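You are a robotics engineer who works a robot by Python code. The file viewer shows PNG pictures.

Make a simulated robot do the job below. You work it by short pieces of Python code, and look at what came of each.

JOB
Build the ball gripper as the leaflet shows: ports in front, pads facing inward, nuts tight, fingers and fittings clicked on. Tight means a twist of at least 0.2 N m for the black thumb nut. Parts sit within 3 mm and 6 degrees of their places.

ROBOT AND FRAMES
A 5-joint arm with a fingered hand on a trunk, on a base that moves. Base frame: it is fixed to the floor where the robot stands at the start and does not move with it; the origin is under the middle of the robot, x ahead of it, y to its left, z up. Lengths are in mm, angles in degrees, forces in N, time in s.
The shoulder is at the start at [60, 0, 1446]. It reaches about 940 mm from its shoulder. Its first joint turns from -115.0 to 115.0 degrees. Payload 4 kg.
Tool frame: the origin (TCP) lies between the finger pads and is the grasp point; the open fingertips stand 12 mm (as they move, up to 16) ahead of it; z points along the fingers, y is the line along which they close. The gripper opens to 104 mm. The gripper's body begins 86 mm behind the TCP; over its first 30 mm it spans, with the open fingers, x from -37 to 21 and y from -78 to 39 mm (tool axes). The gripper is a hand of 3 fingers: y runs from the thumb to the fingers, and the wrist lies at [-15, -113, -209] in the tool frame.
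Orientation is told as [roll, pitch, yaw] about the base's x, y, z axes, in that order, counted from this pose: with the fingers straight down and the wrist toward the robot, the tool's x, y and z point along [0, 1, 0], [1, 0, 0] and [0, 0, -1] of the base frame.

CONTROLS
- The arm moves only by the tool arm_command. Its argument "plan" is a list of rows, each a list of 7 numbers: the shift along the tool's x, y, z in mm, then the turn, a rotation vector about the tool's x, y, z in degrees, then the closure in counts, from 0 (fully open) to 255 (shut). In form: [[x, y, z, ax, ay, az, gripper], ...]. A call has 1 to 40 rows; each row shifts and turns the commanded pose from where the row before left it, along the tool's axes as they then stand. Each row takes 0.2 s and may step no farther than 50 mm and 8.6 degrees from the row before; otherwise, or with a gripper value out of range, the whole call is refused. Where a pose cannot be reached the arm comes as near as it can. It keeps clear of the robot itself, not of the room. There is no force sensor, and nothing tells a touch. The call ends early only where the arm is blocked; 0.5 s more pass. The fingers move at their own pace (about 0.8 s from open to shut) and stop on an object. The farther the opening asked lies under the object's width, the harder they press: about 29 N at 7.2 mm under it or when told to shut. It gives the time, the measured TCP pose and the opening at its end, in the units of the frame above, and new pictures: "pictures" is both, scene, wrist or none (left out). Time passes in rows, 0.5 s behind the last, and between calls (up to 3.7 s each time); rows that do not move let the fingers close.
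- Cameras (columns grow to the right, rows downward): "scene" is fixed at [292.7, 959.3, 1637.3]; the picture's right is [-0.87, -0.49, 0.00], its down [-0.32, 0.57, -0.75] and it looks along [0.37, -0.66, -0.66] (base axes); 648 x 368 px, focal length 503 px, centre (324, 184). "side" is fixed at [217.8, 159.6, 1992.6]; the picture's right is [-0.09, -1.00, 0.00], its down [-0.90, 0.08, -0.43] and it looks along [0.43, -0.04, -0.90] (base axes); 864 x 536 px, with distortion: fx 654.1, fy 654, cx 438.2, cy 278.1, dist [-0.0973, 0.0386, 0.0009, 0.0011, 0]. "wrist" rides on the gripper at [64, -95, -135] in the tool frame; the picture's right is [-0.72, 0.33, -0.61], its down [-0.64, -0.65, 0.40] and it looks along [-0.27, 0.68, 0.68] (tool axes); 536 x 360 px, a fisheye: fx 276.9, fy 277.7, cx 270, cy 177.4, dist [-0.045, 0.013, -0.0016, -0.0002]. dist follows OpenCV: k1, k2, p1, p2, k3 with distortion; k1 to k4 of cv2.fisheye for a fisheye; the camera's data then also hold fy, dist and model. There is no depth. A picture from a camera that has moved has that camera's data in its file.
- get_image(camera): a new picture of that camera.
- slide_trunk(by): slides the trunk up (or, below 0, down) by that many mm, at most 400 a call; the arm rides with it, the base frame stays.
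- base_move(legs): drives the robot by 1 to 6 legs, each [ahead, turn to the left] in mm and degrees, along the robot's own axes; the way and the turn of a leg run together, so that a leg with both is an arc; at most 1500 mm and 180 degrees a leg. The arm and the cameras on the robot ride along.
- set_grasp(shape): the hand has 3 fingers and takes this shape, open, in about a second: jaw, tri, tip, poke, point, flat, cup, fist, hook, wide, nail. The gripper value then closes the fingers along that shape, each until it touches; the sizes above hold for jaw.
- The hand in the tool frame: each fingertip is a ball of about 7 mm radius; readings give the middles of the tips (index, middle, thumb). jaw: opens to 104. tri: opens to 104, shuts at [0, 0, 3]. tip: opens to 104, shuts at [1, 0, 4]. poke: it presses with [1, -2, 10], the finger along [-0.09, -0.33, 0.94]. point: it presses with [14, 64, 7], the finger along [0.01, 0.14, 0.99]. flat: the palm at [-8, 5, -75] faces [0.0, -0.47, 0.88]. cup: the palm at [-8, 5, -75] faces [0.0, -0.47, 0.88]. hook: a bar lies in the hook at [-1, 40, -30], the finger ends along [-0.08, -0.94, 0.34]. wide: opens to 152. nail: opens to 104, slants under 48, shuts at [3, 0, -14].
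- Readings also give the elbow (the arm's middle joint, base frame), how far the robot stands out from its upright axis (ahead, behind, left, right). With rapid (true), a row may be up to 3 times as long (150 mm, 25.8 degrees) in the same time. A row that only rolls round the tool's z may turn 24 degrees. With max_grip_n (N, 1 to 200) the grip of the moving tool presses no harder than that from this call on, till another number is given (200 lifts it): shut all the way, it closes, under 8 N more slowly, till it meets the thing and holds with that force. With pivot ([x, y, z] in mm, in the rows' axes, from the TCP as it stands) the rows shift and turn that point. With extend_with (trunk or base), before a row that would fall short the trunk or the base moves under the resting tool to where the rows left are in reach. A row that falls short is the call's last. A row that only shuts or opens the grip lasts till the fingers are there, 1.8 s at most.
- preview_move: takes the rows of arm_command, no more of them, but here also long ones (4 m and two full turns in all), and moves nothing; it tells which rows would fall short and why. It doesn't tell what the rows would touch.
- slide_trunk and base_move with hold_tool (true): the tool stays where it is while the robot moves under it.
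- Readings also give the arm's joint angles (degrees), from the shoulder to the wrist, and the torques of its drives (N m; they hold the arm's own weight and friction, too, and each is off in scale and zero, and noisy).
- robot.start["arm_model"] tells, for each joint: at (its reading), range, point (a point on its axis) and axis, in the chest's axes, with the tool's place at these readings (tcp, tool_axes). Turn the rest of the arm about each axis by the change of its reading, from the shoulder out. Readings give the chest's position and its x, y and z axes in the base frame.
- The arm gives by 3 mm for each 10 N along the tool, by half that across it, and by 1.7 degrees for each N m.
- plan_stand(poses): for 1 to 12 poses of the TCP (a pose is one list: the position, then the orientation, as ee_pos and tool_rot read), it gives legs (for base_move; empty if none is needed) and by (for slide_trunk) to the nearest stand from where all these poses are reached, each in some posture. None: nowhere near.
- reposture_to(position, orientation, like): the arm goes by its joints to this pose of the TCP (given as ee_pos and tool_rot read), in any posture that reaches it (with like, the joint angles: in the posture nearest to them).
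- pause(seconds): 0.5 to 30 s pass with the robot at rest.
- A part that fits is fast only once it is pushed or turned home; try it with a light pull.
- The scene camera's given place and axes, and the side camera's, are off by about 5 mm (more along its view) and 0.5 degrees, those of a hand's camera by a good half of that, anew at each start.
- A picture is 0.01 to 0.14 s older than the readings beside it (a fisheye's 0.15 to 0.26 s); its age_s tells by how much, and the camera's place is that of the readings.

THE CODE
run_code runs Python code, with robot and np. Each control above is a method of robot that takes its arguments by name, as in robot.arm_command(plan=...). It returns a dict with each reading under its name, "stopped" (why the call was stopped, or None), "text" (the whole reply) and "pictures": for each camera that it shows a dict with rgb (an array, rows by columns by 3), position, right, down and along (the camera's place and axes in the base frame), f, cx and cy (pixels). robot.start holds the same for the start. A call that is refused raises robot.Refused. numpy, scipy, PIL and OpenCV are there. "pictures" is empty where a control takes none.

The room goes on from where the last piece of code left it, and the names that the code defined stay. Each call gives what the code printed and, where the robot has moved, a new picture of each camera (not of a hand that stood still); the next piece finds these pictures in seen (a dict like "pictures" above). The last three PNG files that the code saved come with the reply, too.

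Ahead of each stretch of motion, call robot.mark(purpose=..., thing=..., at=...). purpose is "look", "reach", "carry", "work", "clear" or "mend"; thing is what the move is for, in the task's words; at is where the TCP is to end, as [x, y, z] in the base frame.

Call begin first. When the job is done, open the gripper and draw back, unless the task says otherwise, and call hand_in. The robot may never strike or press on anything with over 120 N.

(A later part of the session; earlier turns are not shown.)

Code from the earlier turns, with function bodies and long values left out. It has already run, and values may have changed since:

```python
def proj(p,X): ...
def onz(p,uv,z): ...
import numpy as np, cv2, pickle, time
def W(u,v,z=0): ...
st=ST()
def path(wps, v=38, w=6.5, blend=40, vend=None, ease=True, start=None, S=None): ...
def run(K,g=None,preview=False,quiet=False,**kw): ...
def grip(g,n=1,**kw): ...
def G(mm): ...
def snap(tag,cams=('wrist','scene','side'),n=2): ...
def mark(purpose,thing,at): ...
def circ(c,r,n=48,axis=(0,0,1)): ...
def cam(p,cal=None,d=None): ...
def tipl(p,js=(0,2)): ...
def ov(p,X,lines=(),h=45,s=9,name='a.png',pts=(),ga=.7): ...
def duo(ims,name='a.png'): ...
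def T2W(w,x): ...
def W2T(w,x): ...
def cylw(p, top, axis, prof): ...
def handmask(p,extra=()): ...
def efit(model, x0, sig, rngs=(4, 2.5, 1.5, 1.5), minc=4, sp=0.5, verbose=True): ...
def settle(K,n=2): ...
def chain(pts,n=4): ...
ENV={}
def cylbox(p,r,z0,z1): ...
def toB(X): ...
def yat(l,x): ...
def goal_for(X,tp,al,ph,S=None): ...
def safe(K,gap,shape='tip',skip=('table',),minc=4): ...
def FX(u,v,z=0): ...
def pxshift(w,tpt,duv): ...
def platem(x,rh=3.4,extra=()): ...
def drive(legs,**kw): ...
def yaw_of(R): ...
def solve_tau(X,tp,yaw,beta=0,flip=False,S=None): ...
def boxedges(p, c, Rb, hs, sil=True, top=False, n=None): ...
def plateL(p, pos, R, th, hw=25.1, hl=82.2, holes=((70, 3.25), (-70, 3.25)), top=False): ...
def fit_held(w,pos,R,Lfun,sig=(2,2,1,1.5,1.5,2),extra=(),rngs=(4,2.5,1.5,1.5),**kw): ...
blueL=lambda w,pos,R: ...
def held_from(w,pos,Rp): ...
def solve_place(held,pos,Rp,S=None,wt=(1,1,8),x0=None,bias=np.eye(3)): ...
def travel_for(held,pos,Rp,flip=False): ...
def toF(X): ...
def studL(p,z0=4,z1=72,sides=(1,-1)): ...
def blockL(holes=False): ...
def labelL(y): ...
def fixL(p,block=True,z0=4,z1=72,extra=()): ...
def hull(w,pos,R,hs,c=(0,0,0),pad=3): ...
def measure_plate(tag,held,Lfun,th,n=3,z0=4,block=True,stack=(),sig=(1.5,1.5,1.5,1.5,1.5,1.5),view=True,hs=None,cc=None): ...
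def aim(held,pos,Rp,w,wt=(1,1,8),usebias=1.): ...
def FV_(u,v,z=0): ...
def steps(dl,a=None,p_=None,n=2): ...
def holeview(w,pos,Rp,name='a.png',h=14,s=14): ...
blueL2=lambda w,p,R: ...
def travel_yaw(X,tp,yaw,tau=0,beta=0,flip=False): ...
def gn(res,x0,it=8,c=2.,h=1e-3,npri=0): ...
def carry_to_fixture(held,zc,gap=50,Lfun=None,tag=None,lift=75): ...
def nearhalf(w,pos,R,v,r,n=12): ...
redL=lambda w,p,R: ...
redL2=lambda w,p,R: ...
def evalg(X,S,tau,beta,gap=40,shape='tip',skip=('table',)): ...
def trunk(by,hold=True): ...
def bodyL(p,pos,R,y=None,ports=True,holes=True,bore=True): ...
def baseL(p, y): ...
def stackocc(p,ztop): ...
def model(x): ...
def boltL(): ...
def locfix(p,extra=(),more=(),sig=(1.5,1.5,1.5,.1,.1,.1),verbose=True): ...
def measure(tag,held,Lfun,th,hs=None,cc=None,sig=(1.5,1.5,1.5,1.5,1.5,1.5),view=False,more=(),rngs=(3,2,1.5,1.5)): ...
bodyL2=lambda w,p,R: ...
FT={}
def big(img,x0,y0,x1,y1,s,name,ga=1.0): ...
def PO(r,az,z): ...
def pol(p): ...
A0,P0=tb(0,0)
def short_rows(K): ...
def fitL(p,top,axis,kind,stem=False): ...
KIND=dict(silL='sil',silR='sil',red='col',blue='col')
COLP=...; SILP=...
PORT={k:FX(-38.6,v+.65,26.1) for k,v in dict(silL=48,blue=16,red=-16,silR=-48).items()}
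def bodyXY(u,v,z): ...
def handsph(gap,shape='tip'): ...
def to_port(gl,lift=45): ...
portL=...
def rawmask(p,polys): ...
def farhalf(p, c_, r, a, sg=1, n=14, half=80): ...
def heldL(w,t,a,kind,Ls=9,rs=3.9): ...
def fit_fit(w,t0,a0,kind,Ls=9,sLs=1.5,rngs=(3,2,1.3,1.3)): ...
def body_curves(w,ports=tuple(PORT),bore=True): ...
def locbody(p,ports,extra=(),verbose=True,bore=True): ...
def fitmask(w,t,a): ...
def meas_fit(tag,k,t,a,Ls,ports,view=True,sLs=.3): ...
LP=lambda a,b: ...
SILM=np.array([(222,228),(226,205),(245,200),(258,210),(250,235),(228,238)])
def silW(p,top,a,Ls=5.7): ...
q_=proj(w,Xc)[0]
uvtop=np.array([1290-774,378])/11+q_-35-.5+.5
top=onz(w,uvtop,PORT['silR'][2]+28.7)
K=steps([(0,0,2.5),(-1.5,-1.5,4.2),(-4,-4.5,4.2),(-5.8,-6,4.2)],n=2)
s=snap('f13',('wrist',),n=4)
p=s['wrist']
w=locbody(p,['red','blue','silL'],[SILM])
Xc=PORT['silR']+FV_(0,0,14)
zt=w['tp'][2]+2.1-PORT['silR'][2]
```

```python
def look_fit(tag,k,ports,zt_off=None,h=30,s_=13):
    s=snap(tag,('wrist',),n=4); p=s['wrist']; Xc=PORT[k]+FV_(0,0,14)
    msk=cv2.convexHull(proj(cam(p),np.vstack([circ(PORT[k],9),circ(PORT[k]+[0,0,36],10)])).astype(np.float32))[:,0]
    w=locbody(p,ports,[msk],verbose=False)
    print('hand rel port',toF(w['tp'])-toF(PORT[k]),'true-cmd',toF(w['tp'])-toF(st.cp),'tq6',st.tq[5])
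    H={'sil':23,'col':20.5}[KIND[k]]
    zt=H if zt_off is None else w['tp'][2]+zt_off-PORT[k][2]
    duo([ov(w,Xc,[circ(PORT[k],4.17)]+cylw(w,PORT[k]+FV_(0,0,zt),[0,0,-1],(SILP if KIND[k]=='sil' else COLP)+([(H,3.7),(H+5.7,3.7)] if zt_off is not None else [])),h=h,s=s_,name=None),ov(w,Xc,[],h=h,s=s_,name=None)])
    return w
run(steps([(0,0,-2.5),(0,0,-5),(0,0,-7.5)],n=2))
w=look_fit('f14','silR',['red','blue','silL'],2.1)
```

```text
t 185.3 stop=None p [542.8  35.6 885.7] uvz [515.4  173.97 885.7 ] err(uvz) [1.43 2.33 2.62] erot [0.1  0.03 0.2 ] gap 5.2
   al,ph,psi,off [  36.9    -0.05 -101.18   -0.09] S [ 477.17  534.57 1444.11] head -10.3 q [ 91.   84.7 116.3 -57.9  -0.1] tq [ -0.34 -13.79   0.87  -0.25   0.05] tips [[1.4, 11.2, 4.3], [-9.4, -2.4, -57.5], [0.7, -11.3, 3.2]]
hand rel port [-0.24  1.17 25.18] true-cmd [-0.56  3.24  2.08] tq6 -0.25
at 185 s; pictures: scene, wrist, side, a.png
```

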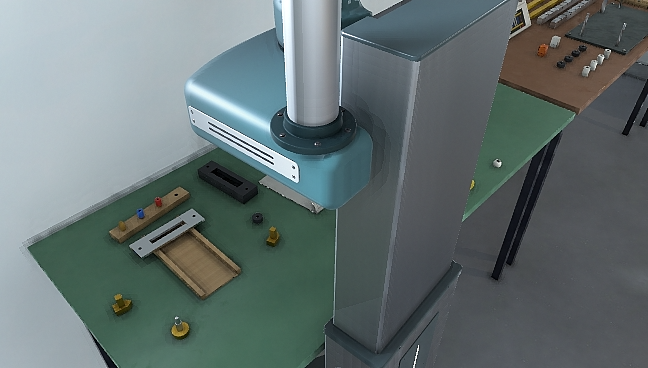

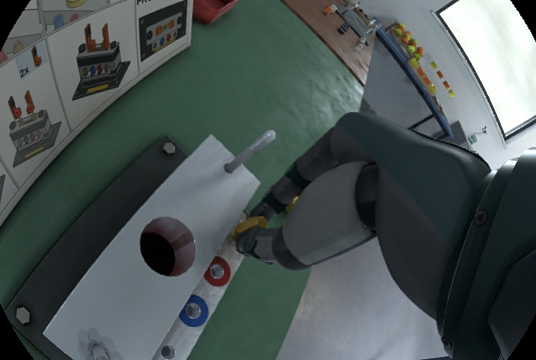

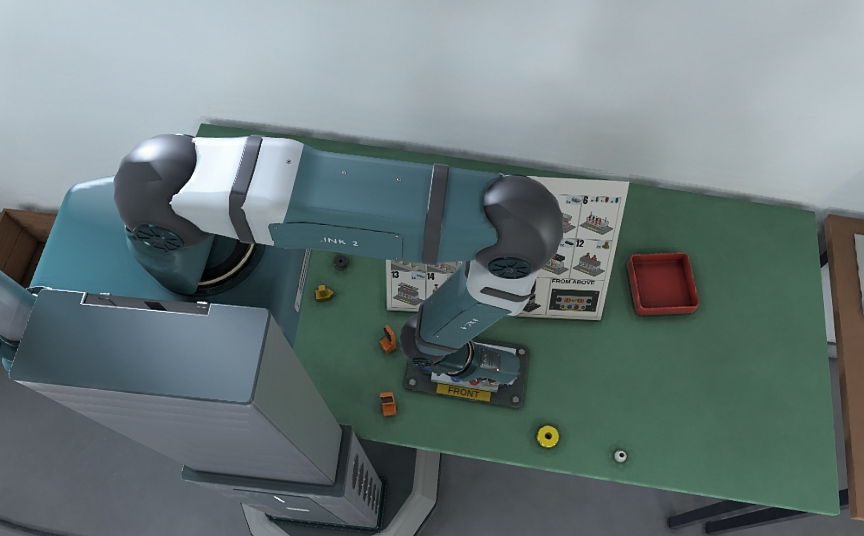

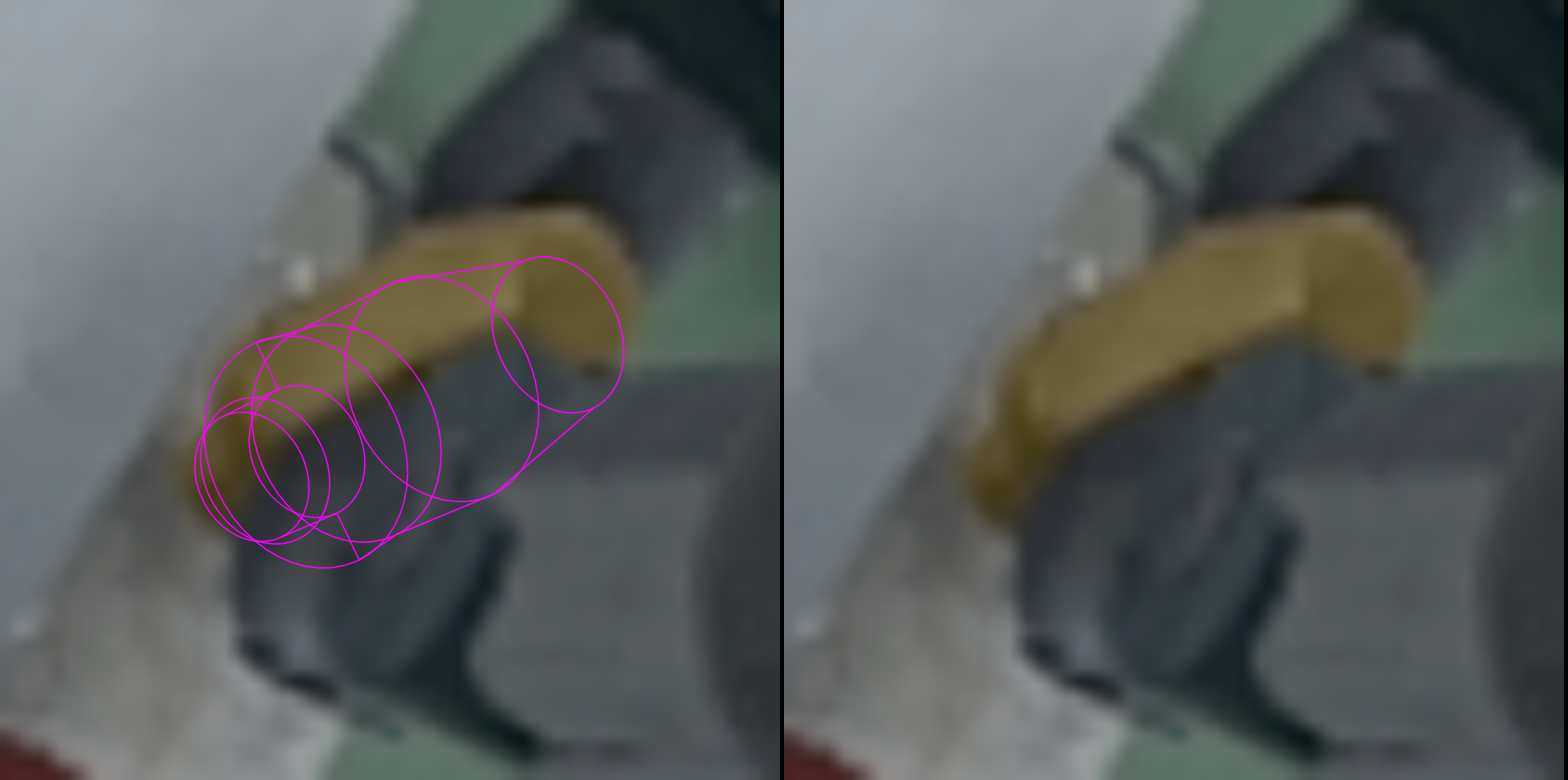

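```python
run(steps([(-.7,-.9,1),(-1.5,-1.9,1.2),(-1.7,-2.1,0),(-1.7,-2.1,-1.2)],n=2))
w=look_fit('f15','silR',['red','blue','silL'],2.1)
```

```text
t 186.8 stop=None p [540.2  33.1 883.4] uvz [513.53 170.89 883.4 ] err(uvz) [1.26 1.35 1.52] erot [ 0.1  -0.06 -0.02] gap 5.2
   al,ph,psi,off [  36.9     0.13 -101.54   -0.1 ] S [ 477.3  534.5 1444. ] head -10.3 q [ 91.4  84.9 115.7 -57.5   0. ] tq [ -0.28 -14.99   0.27  -0.76   0.03] tips [[1.4, 11.2, 4.3], [-9.4, -2.4, -57.5], [0.7, -11.3, 3.2]]
hand rel port [-2.25 -1.44 23.05] true-cmd [-0.86  2.73  1.15] tq6 -0.76
at 187 s; pictures: scene, wrist, side, a.png
```

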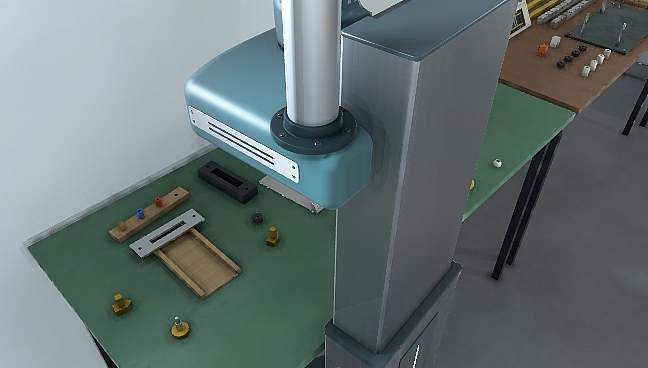

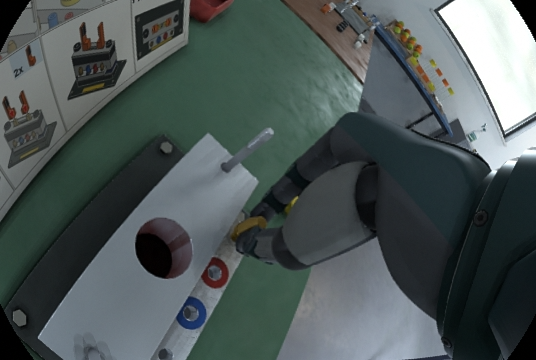

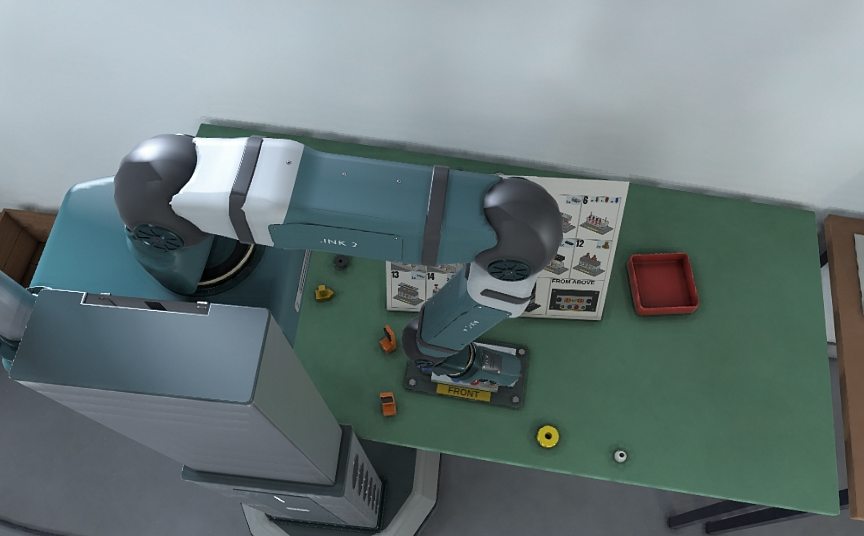

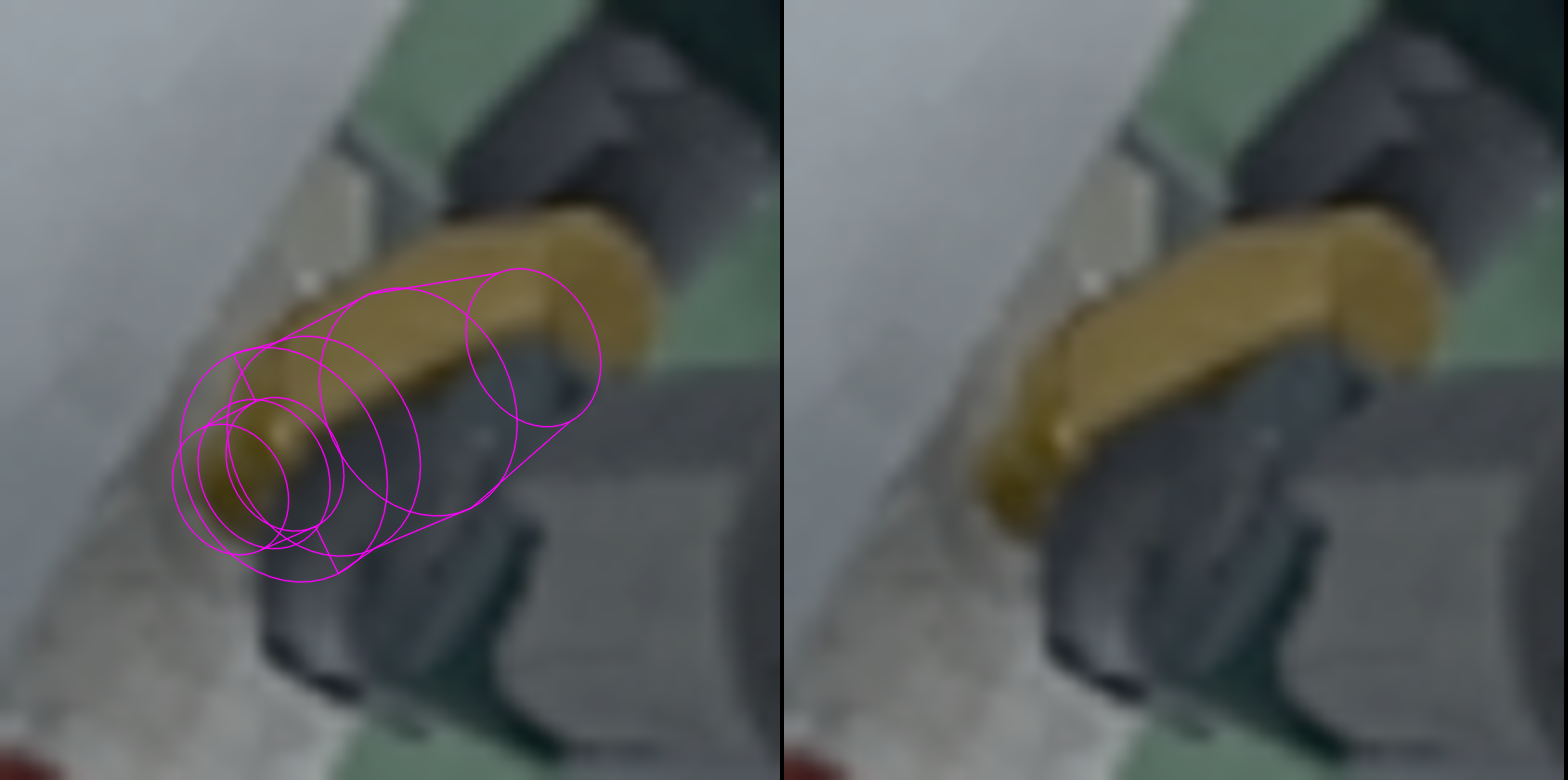

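```python
run(steps([(.2,1.5,-.5),(.5,3,-1.5),(.7,4.2,-3),(.7,4.2,-4.5)],n=2))
w=look_fit('f16','silR',['red','blue','silL'],2.1)
```

```text
t 188.0 stop=None p [541.3  35.8 878.8] uvz [513.89 173.78 878.8 ] err(uvz) [0.93 0.04 1.42] erot [ 0.   -0.08 -0.17] gap 5.3
   al,ph,psi,off [  37.      0.23 -101.41   -0.18] S [ 477.3   534.09 1444.  ] head -10.3 q [ 91.3  86.  115.3 -58.3   0.1] tq [ -0.59 -12.85   2.16  -0.04   0.  ] tips [[1.7, 11.5, 4.0], [-9.4, -2.4, -57.5], [0.7, -11.3, 3.2]]
hand rel port [-1.67  1.89 18.07] true-cmd [-0.99  1.86  0.67] tq6 -0.04
at 188 s; pictures: scene, wrist, side, a.png
```

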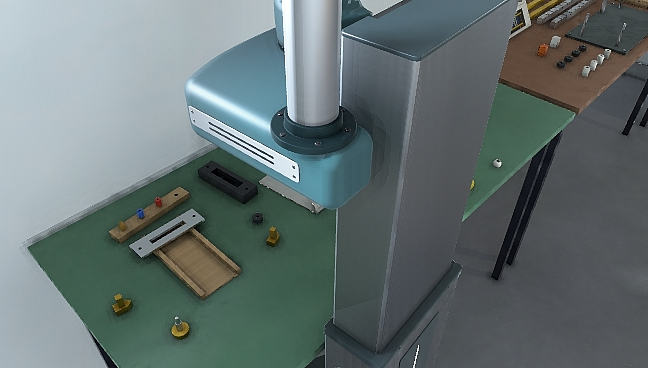

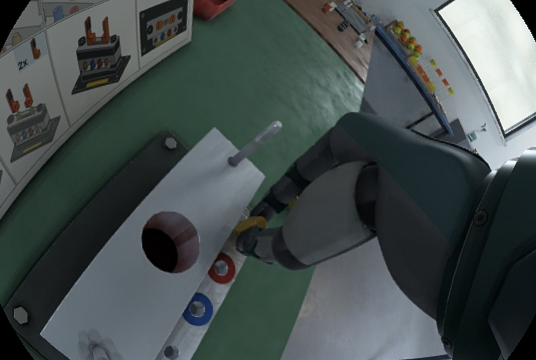

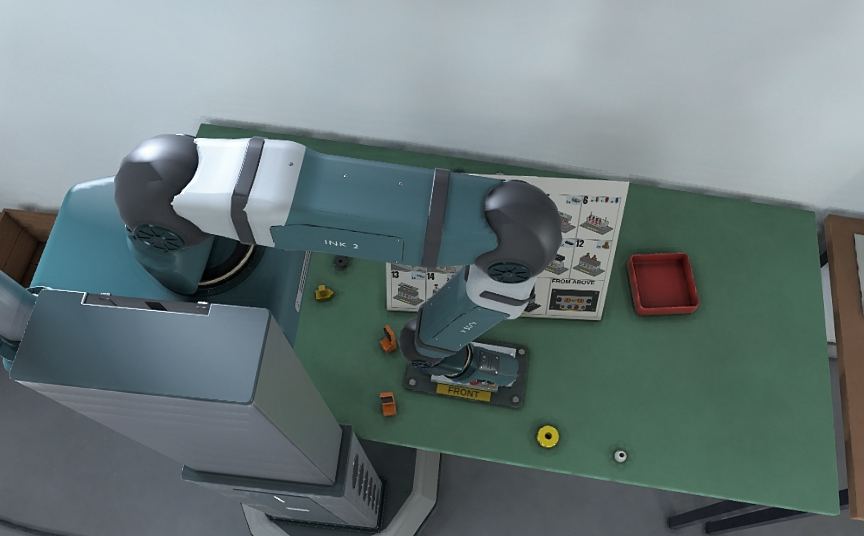

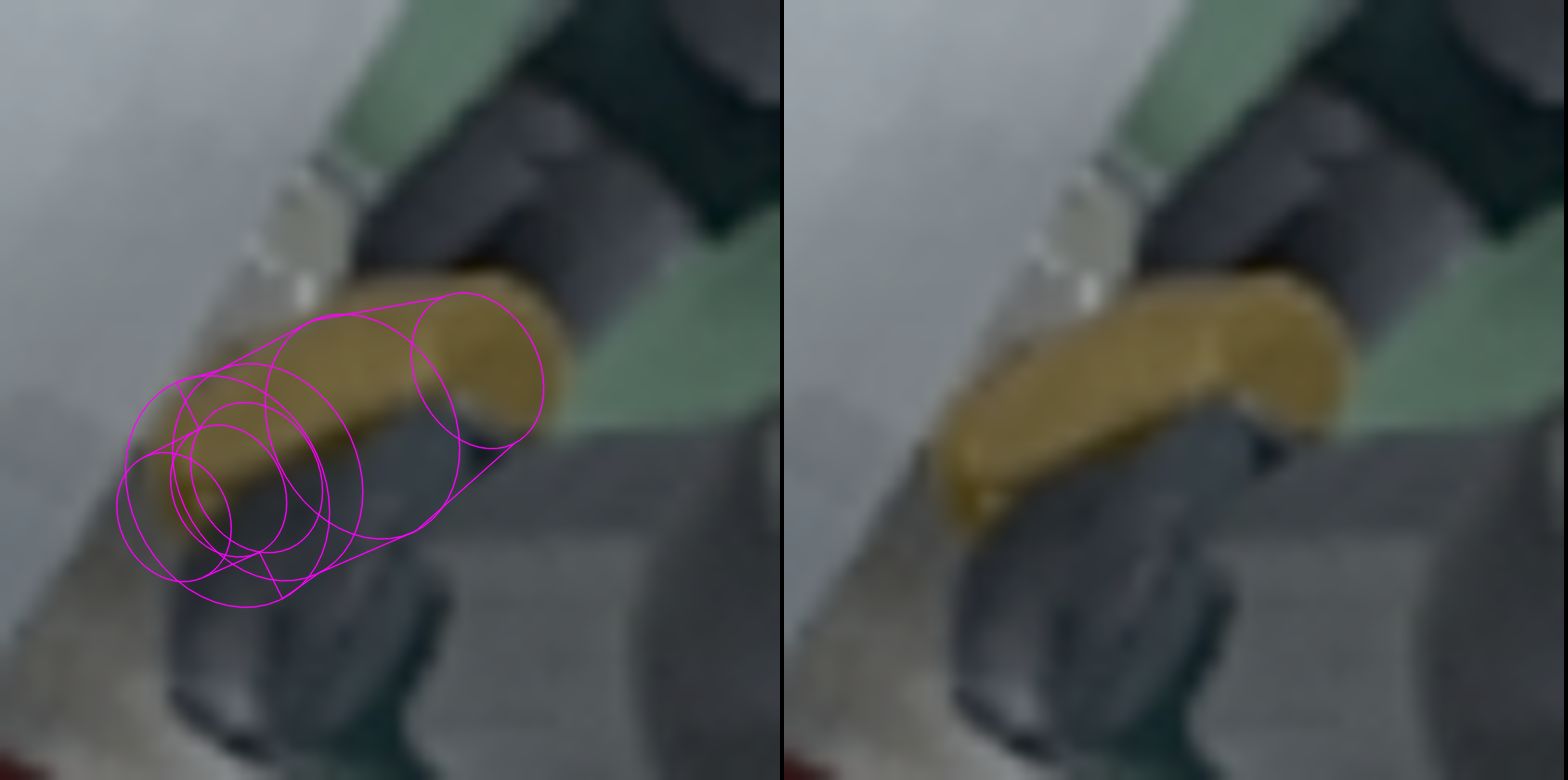

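```python
mark('work','right silencer fitting',st.cp+[0,0,-6])
run(steps([(0,0,0),(0,.3,-2),(0,.6,-4.5),(0,.8,-7)],n=1),g=255,max_grip_n=20)
w=look_fit('f17','silR',['red','blue','silL'])
```

```text
t 189.1 stop=None p [541.1  36.3 875.5] uvz [513.57 174.21 875.5 ] err(uvz) [ 0.61 -0.33  5.12] erot [-0.19 -0.19 -0.07] gap 5.1
   al,ph,psi,off [  37.2     0.11 -101.54    0.05] S [ 476.98  534.93 1444.22] head -10.3 q [ 91.2  86.6 114.7 -58.5   0.2] tq [-0.81 -8.57  3.02  1.46 -0.09] tips [[1.2, 11.0, 4.3], [-9.1, -2.9, -58.1], [-0.5, -9.9, 3.1]]
hand rel port [-1.28  1.75 15.67] true-cmd [-0.59  0.92  5.27] tq6 1.46
at 189 s; pictures: scene, wrist, side, a.png
```

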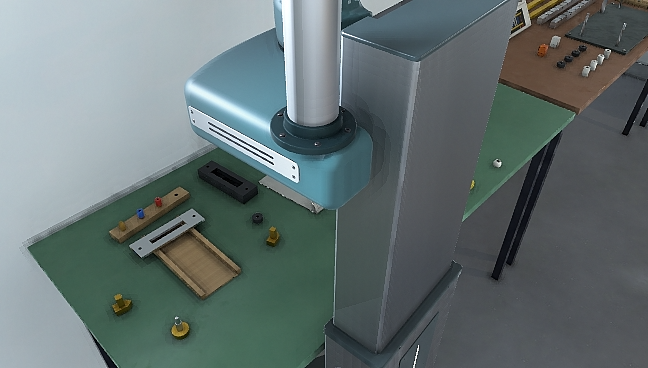

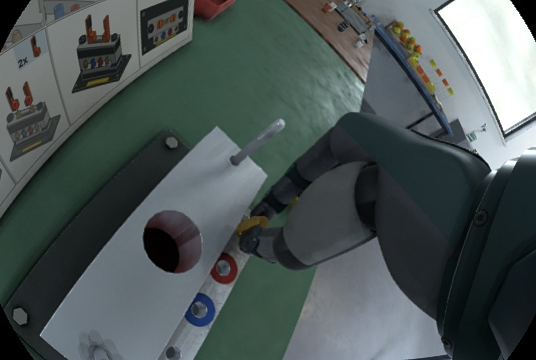

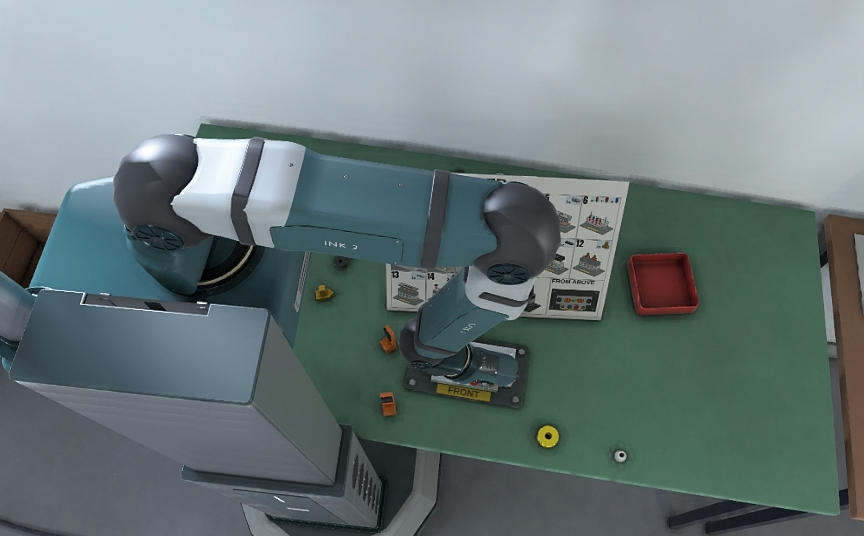

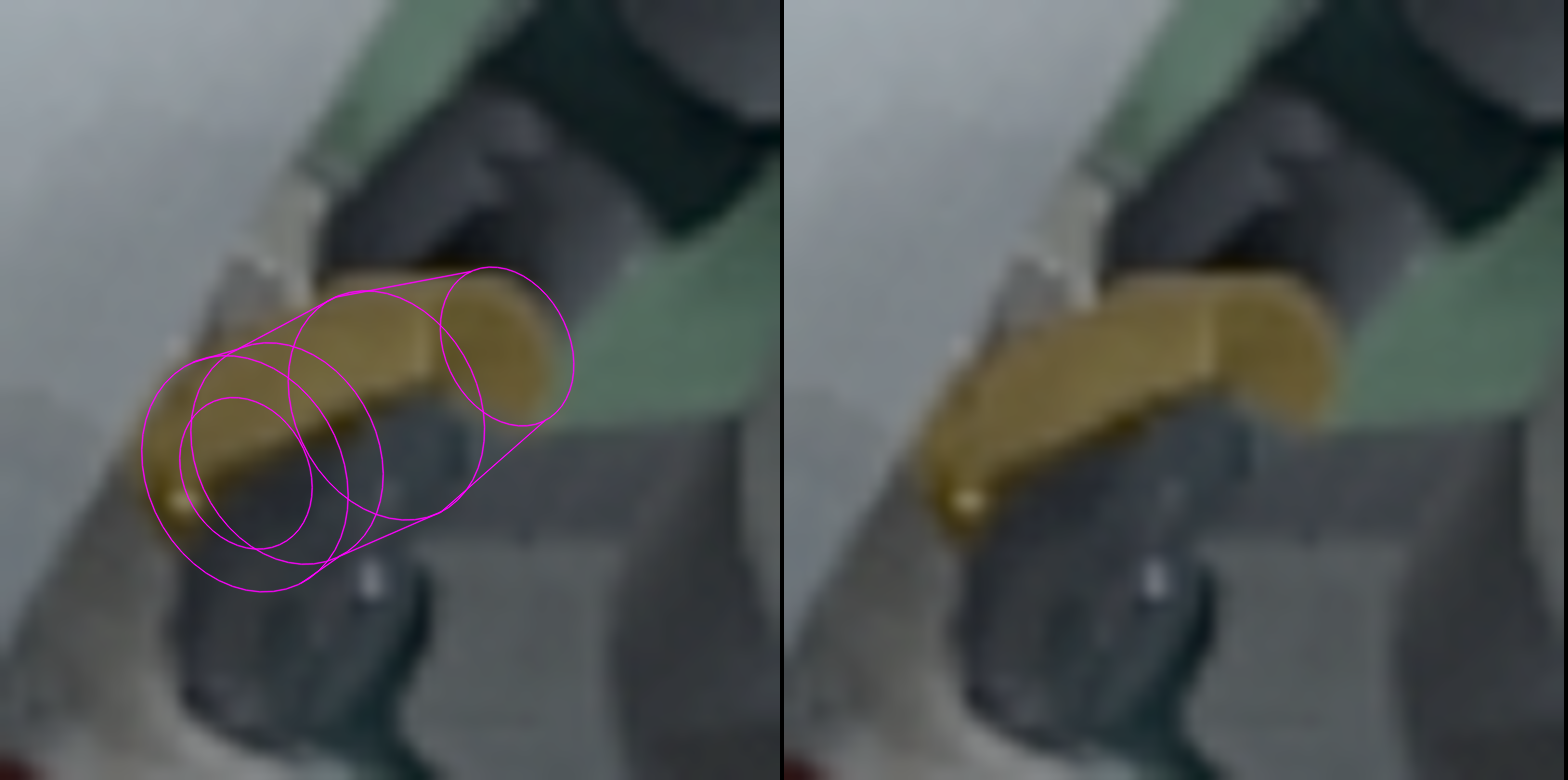

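```python
run(steps([(0,0,4),(0,0,7.5),(0,0,9.5)],n=1),max_grip_n=12)
w=look_fit('f18','silR',['red','blue','silL'])
```

```text
t 190.1 stop=None p [539.8  38.3 879.8] uvz [511.8  175.81 879.8 ] err(uvz) [-1.16  1.27 -0.08] erot [ 0.01 -0.15  0.03] gap 4.8
   al,ph,psi,off [  37.     -0.2  -101.82    0.27] S [ 476.43  532.72 1443.6 ] head -10.3 q [ 91.4  85.8 115.7 -58.4   0. ] tq [ -0.35 -14.51   2.78  -0.29   0.07] tips [[-0.4, 12.2, 5.0], [-9.1, -2.9, -58.1], [-1.1, -9.0, 3.2]]
hand rel port [-1.67  2.31 18.43] true-cmd [-0.98  1.49 -1.47] tq6 -0.29
at 190 s; pictures: scene, wrist, side, a.png
```

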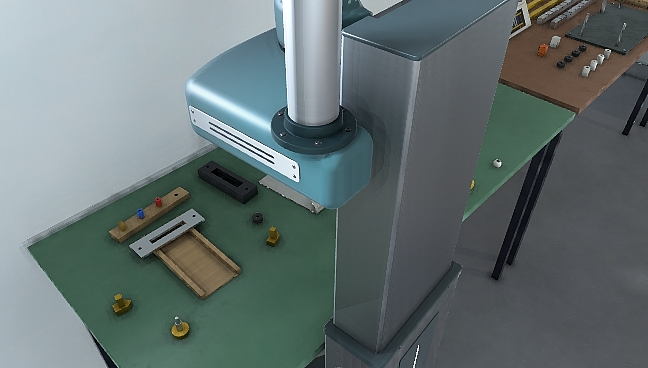

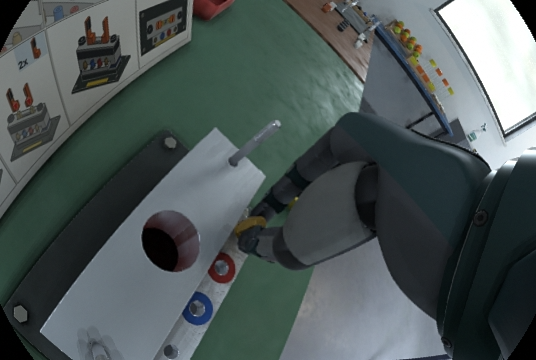

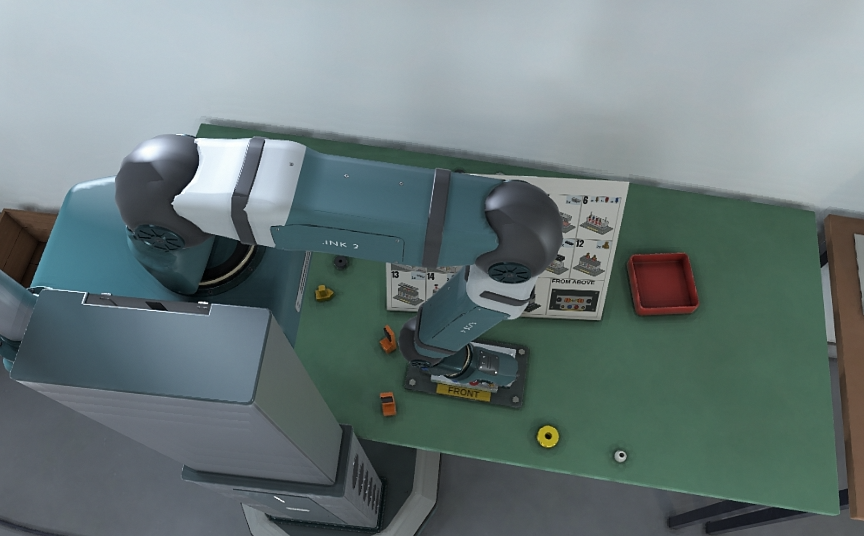

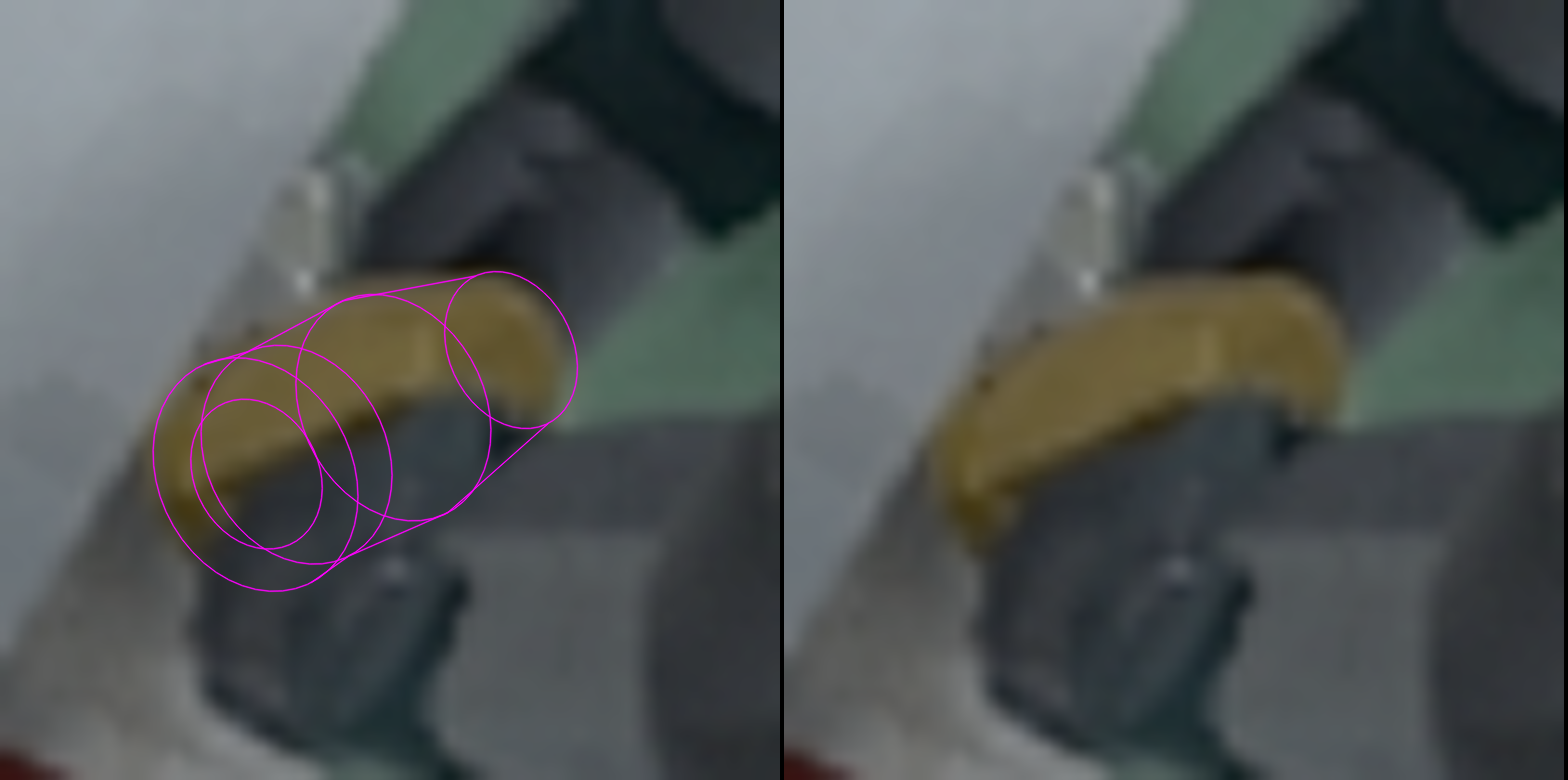

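```python
run(steps([(0,-.5,1.7),(0,-1,3.5)],n=1))
w=look_fit('f19','silR',['red','blue','silL'])
```

```text
t 190.8 stop=None p [541.1  36.1 880.4] uvz [513.62 174.02 880.4 ] err(uvz) [ 0.66  0.48 -2.98] erot [ 0.1  -0.06  0.04] gap 4.7
   al,ph,psi,off [  36.9     0.13 -101.42    0.03] S [ 476.4   532.81 1443.7 ] head -10.3 q [ 91.3  85.4 116.  -58.2   0.1] tq [ -0.73 -14.55   2.09  -0.48   0.12] tips [[1.2, 11.7, 5.3], [-9.1, -2.9, -58.1], [-0.2, -9.2, 3.3]]
hand rel port [-1.63  2.67 19.47] true-cmd [-0.94  2.84 -3.93] tq6 -0.48
at 191 s; pictures: scene, wrist, side, a.png
```

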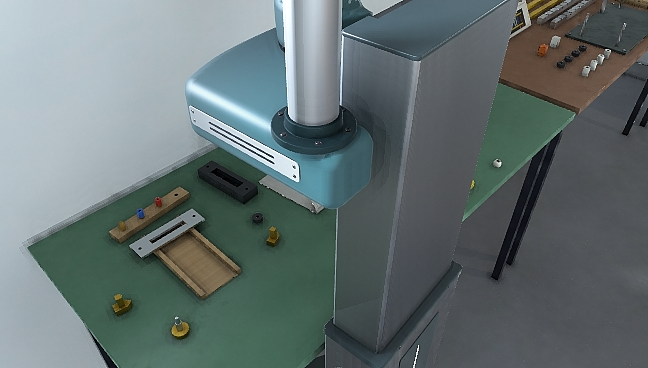

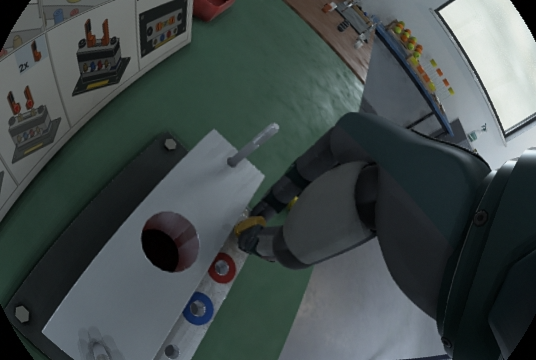

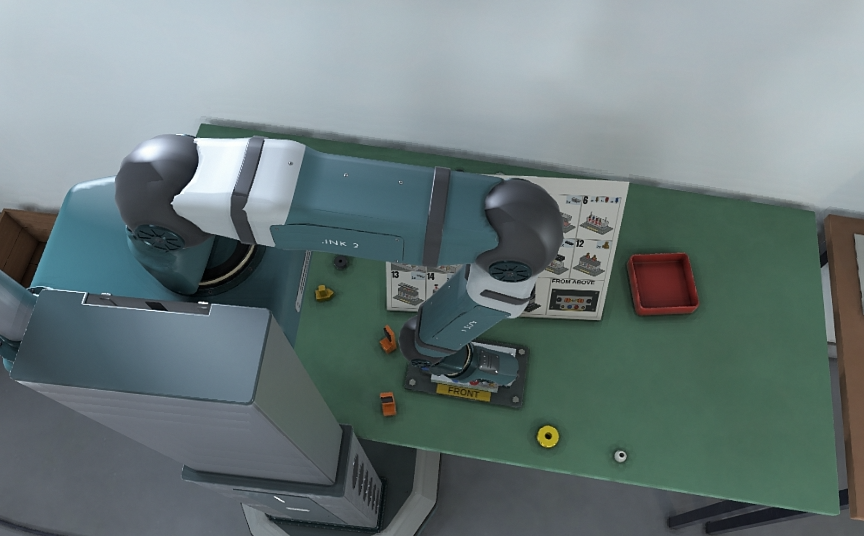

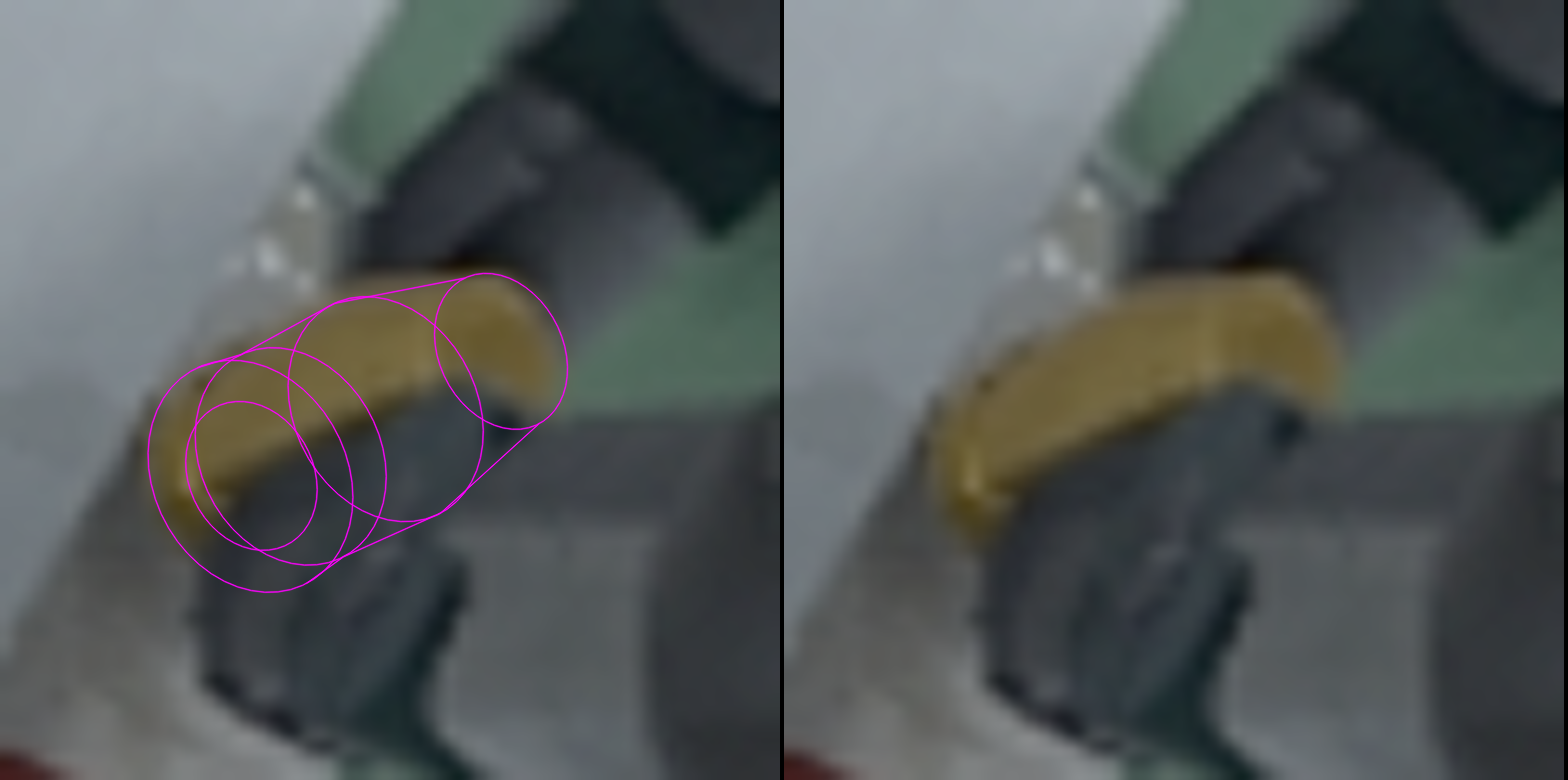

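```python
HELD=None
ENV['silRp']=cylbox(PORT['silR'],6,860,882)
PC=np.array([.8,1.3,4.3])
def to_holder(gl,up=40):
    r_,az,_=pol(gl); r0,az0,z0=pol(st.cp)
    wps=[(st.cp+FV_(-2,0,up+12),A0,P0),(PO(215,-82,940),A0,P0),(PO(208,-60,938),38,P0),(PO(213,-32,936),38,P0),(PO(228,-12,930),38,P0),(gl+[0,0,52],A0,P0),(gl,A0,P0)]
    return settle(path(wps,v=45,w=7.8,blend=[28,35,45,60,60,30]))
def release_and_fetch(k,depth,shift=(0,0,0),gap=30):
    mark('clear','fitting',st.cp+[0,0,40])
    run(steps([np.array(shift)*.5+[0,0,-1.5],np.array(shift)+[0,0,-2]],n=0),g=G(gap),max_grip_n=8,quiet=True)
    X=FT[k]+[0,0,-depth]
    gl=goal_for(X,PC,A0,P0)+W(-1.2,.7,-1.0)
    K=to_holder(gl); ok=safe(K,gap,skip=('table','silRp','redp','bluep','stack','ledge')); b_,t=short_rows(K); print(t)
    if not ok or b_: return
    mark('reach',NAME[k],gl)
    run(K,g=[G(gap)]*3+[G(32)]*(len(K)-3))
    return check_pick(k)
def check_pick(k):
    s=snap('p'+k,n=3); w=cam(s['wrist']); c=cam(s['scene']); X=FT[k]+[0,0,-8]
    m=handmask(w)
    x=efit(lambda x:[(w,fitL(w,FT[k]+x,[0,0,-1],KIND[k]),m)],np.zeros(3),[2,2,.1],rngs=(3,1.5,1.2),minc=2.5)
    top=FT[k]+x; print('top in tool',W2T(w,top))
    pr=SILP if KIND[k]=='sil' else COLP
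    duo([ov(w,X,cylw(w,top,[0,0,-1],pr)+tipl(w),h=45,s=9,name=None),ov(c,X+[0,0,10],cylw(c,top,[0,0,-1],pr)+tipl(c),h=27,s=15,name=None)])
    return w,top
NAME=dict(red='red fitting',blue='blue fitting',silL='left silencer fitting')
print(settle(np.zeros((2,5)),0).shape)
w,top=release_and_fetch('red',6.5)
```

```text
(2, 5)
clear [(15.5, 'studL', 'index', 5), (22.8, 'studR', 'index', 0), (27.6, 'leaflet', 'index', 11), (49.3, 'f1', 'thumb', 7)] reach 532 n 24 OK (array([ -8.,  78.,  93., -89.,  -0.]), array([ 91.,  92., 139., -42.,   0.]))
every row is in reach
t 196.7 stop=None p [1055.5  390.4  829.8] uvz [919.63 648.68 829.8 ] err(uvz) [-0.79  0.17 -1.28] erot [ 0.   -0.   -0.18] gap 31.2
   al,ph,psi,off [37.    0.19 -2.26 -0.14] S [ 476.33  534.24 1445.  ] head -10.3 q [ -7.9  92.1  92.9 -42.    0.2] tq [ -0.74 -16.97  -1.38  -0.59   0.07] tips [[-0.4, 23.4, 4.1], [-8.4, -3.7, -47.2], [-0.4, -23.9, 3.4]]
efit [-0.93 -0.18  0.  ] sd [0.13 0.1  0.1 ] n 40 med|e| 0.17
top in tool [-0.69  2.14 -4.48]
at 197 s; pictures: scene, wrist, side, a.png
```

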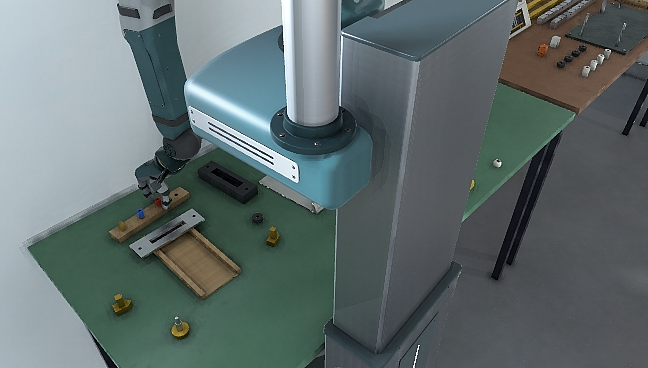

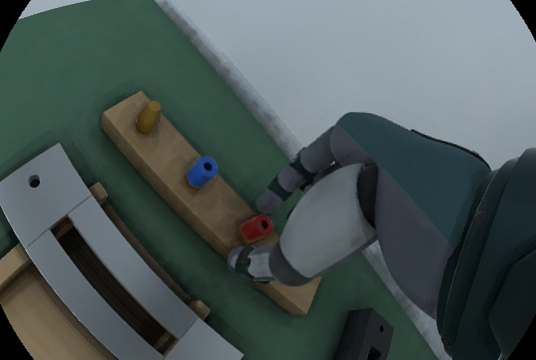

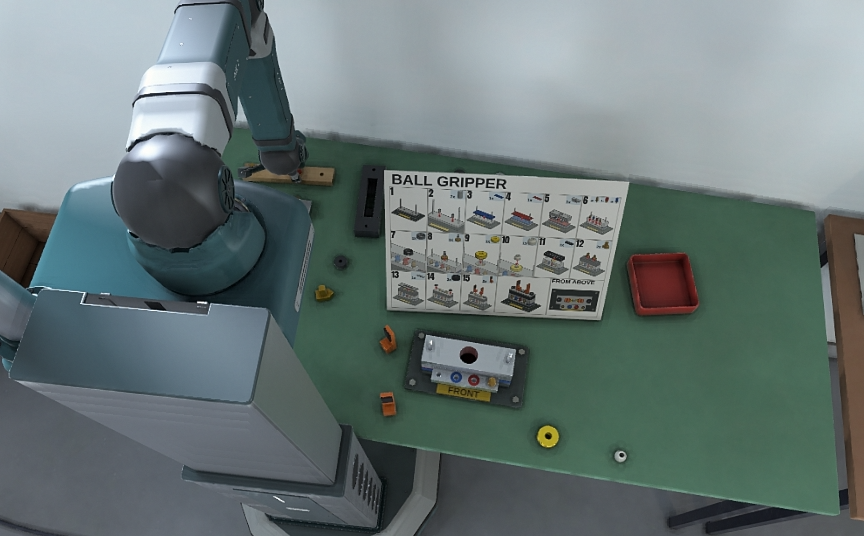

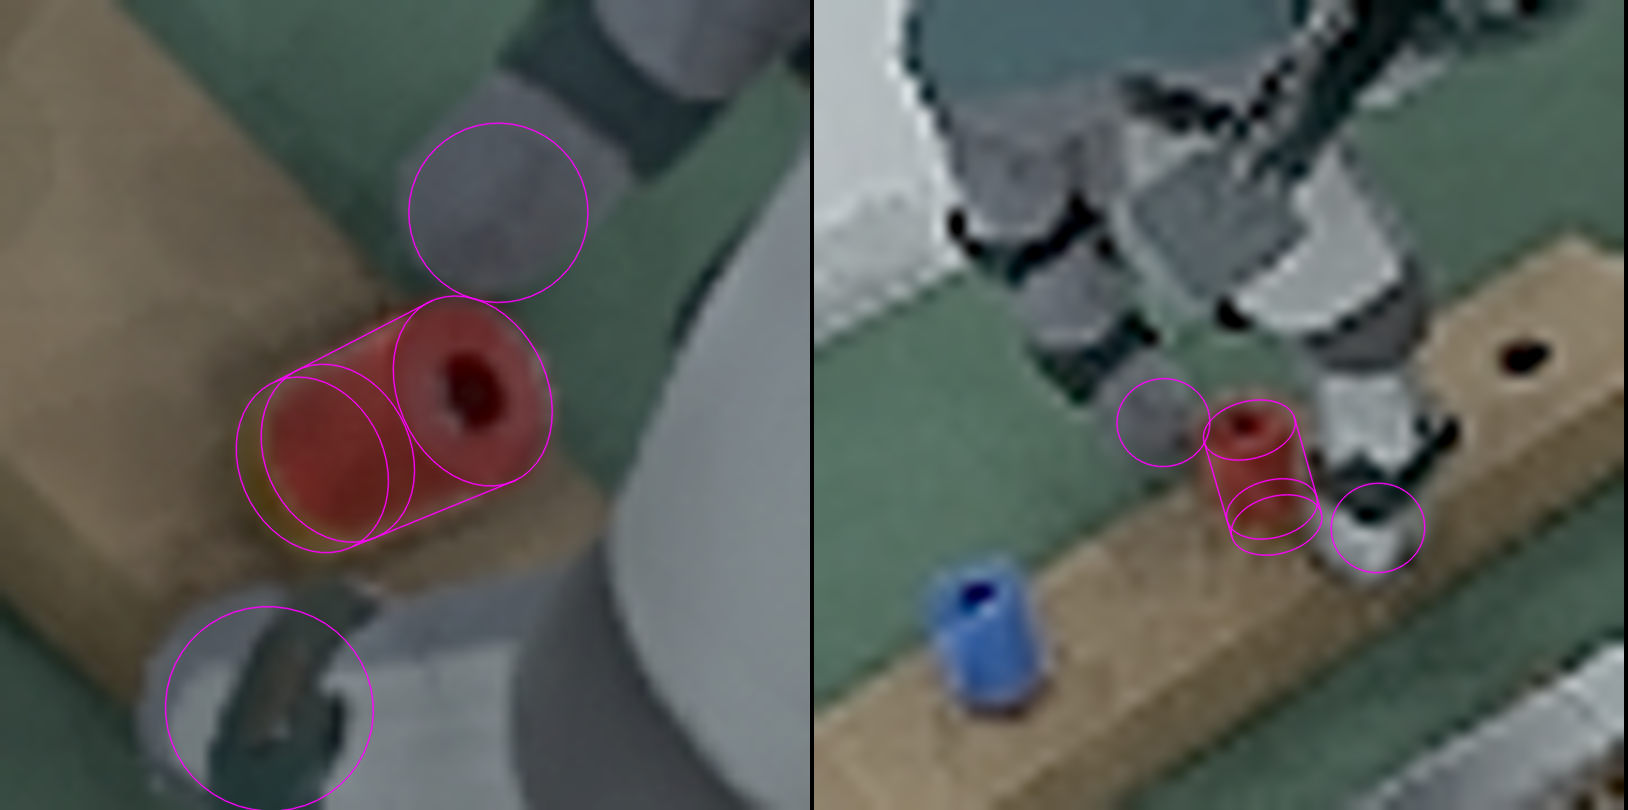

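```python
def pick_and_carry(k,dz=0,dxy=(0,0),zin=-2.5,hover=7):
    global HELD
    if dz or any(dxy):
        d_=st.cR@np.array([dxy[0],dxy[1],0])+[0,0,dz]
        run(settle(np.array([np.r_[st.cp+d_*.6,A0,P0],np.r_[st.cp+d_,A0,P0]]),1),g=[st.g,st.g,G(24)],quiet=True)
    grip(255,max_grip_n=8)
    s=snap('q'+k,('wrist',),n=3); w=cam(s['wrist'])
    H={'sil':22,'col':19.5}[KIND[k]]
    HELD=chain([(1.5,1.5,zin+4,7),(1.5,1.5,zin+H-3,7),(1.5,1.5,zin+H+5,4.2)])
    gl=goal_for(PORT[k]+[0,0,H+9+hover],[1.7,1.3,zin],A0,P0)-FV_(-.6,2.3,1.0)
    K=to_port(gl); ok=safe(K,14,minc=2); b_,t=short_rows(K); print(t)
    if ok and not b_ and st.gap>3:
        mark('carry',NAME[k],gl-[0,0,9+hover])
        run(K)
    return w
w0=pick_and_carry('red',dz=4.2,zin=-2.8)
s=snap('g1',('wrist',),n=4); p=s['wrist']; k='red'
def msk_for(p,k,zt=45): return cv2.convexHull(proj(cam(p),np.vstack([circ(PORT[k],11),circ(PORT[k]+[0,0,zt],11)])).astype(np.float32))[:,0]
w=locbody(p,['blue','silL'],[msk_for(p,'red'),msk_for(p,'silR',25)])
print('hand rel port',toF(w['tp'])-toF(PORT[k]),'true-cmd',toF(w['tp'])-toF(st.cp))
t0=np.array([1.7,1.3,-2.8]); Xc=T2W(w,t0+[0,0,16])
duo([ov(w,Xc,portL(w)+cylw(w,T2W(w,t0),w['tR'][:,2],[(0,7),(16.5,7),(19.5,7),(19.5,3.7),(28.5,3.7)]),h=32,s=12,name=None),ov(w,Xc,[],h=32,s=12,name=None)])
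duo([ov(w0,T2W(w0,t0+[0,0,16]),cylw(w0,T2W(w0,t0),w0['tR'][:,2],[(0,7),(16.5,7),(19.5,7)]),h=32,s=12,name=None),ov(w,PORT['silR']+[0,0,12],cylw(w,PORT['silR']+[0,0,22],[0,0,-1],[(0,4),(10,6.3),(19,6.3),(22,6.7)]),h=32,s=12,name=None)],'b.png')
```

```text
t 200.0 stop=None p [1057.8  389.5  834.6] uvz [922.08 648.4  834.6 ] err(uvz) [ 1.66 -0.11 -0.68] erot [ 0.   -0.   -0.13] gap 7.9
   al,ph,psi,off [37.    0.08 -2.4  -0.06] S [ 476.43  534.27 1445.  ] head -10.3 q [ -8.   91.3  93.5 -41.9   0.2] tq [ -0.53 -16.75  -1.67  -0.63   0.03] tips [[0.5, 11.1, 3.6], [-9.6, -3.7, -52.3], [0.9, -12.1, 2.8]]
clear [(3.3, 'silRp', 'index', 22), (5.8, 'ledge', 'held', 22), (6.0, 'stack', 'held', 22), (24.4, 'studL', 'index', 16)] reach 515 n 25 OK (array([ -8.,  79.,  97., -89.,  -0.]), array([ 92.,  91., 140., -42.,  -0.]))
every row is in reach
t 205.1 stop=None p [550.1  65.  893.6] uvz [514.89 204.26 893.6 ] err(uvz) [ 2.44 -0.35  1.92] erot [ 0.01 -0.2  -0.22] gap 5.4
   al,ph,psi,off [  37.      0.74 -100.72   -0.31] S [ 476.41  533.95 1445.  ] head -10.3 q [ 90.9  85.  121.4 -63.3   0.4] tq [ -0.52 -14.45   1.44  -0.67   0.02] tips [[1.6, 10.9, 4.9], [-8.8, -2.1, -59.2], [1.4, -11.5, 2.9]]
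efit [-0.69  3.1   0.29 -0.01 -0.22  0.01] sd [0.05 0.07 0.11 0.05 0.06 0.03] n 268 med|e| 0.17
hand rel port [-0.2   1.36 33.9 ] true-cmd [0.98 2.47 2.2 ]
at 205 s; pictures: scene, wrist, side, a.png, b.png
```

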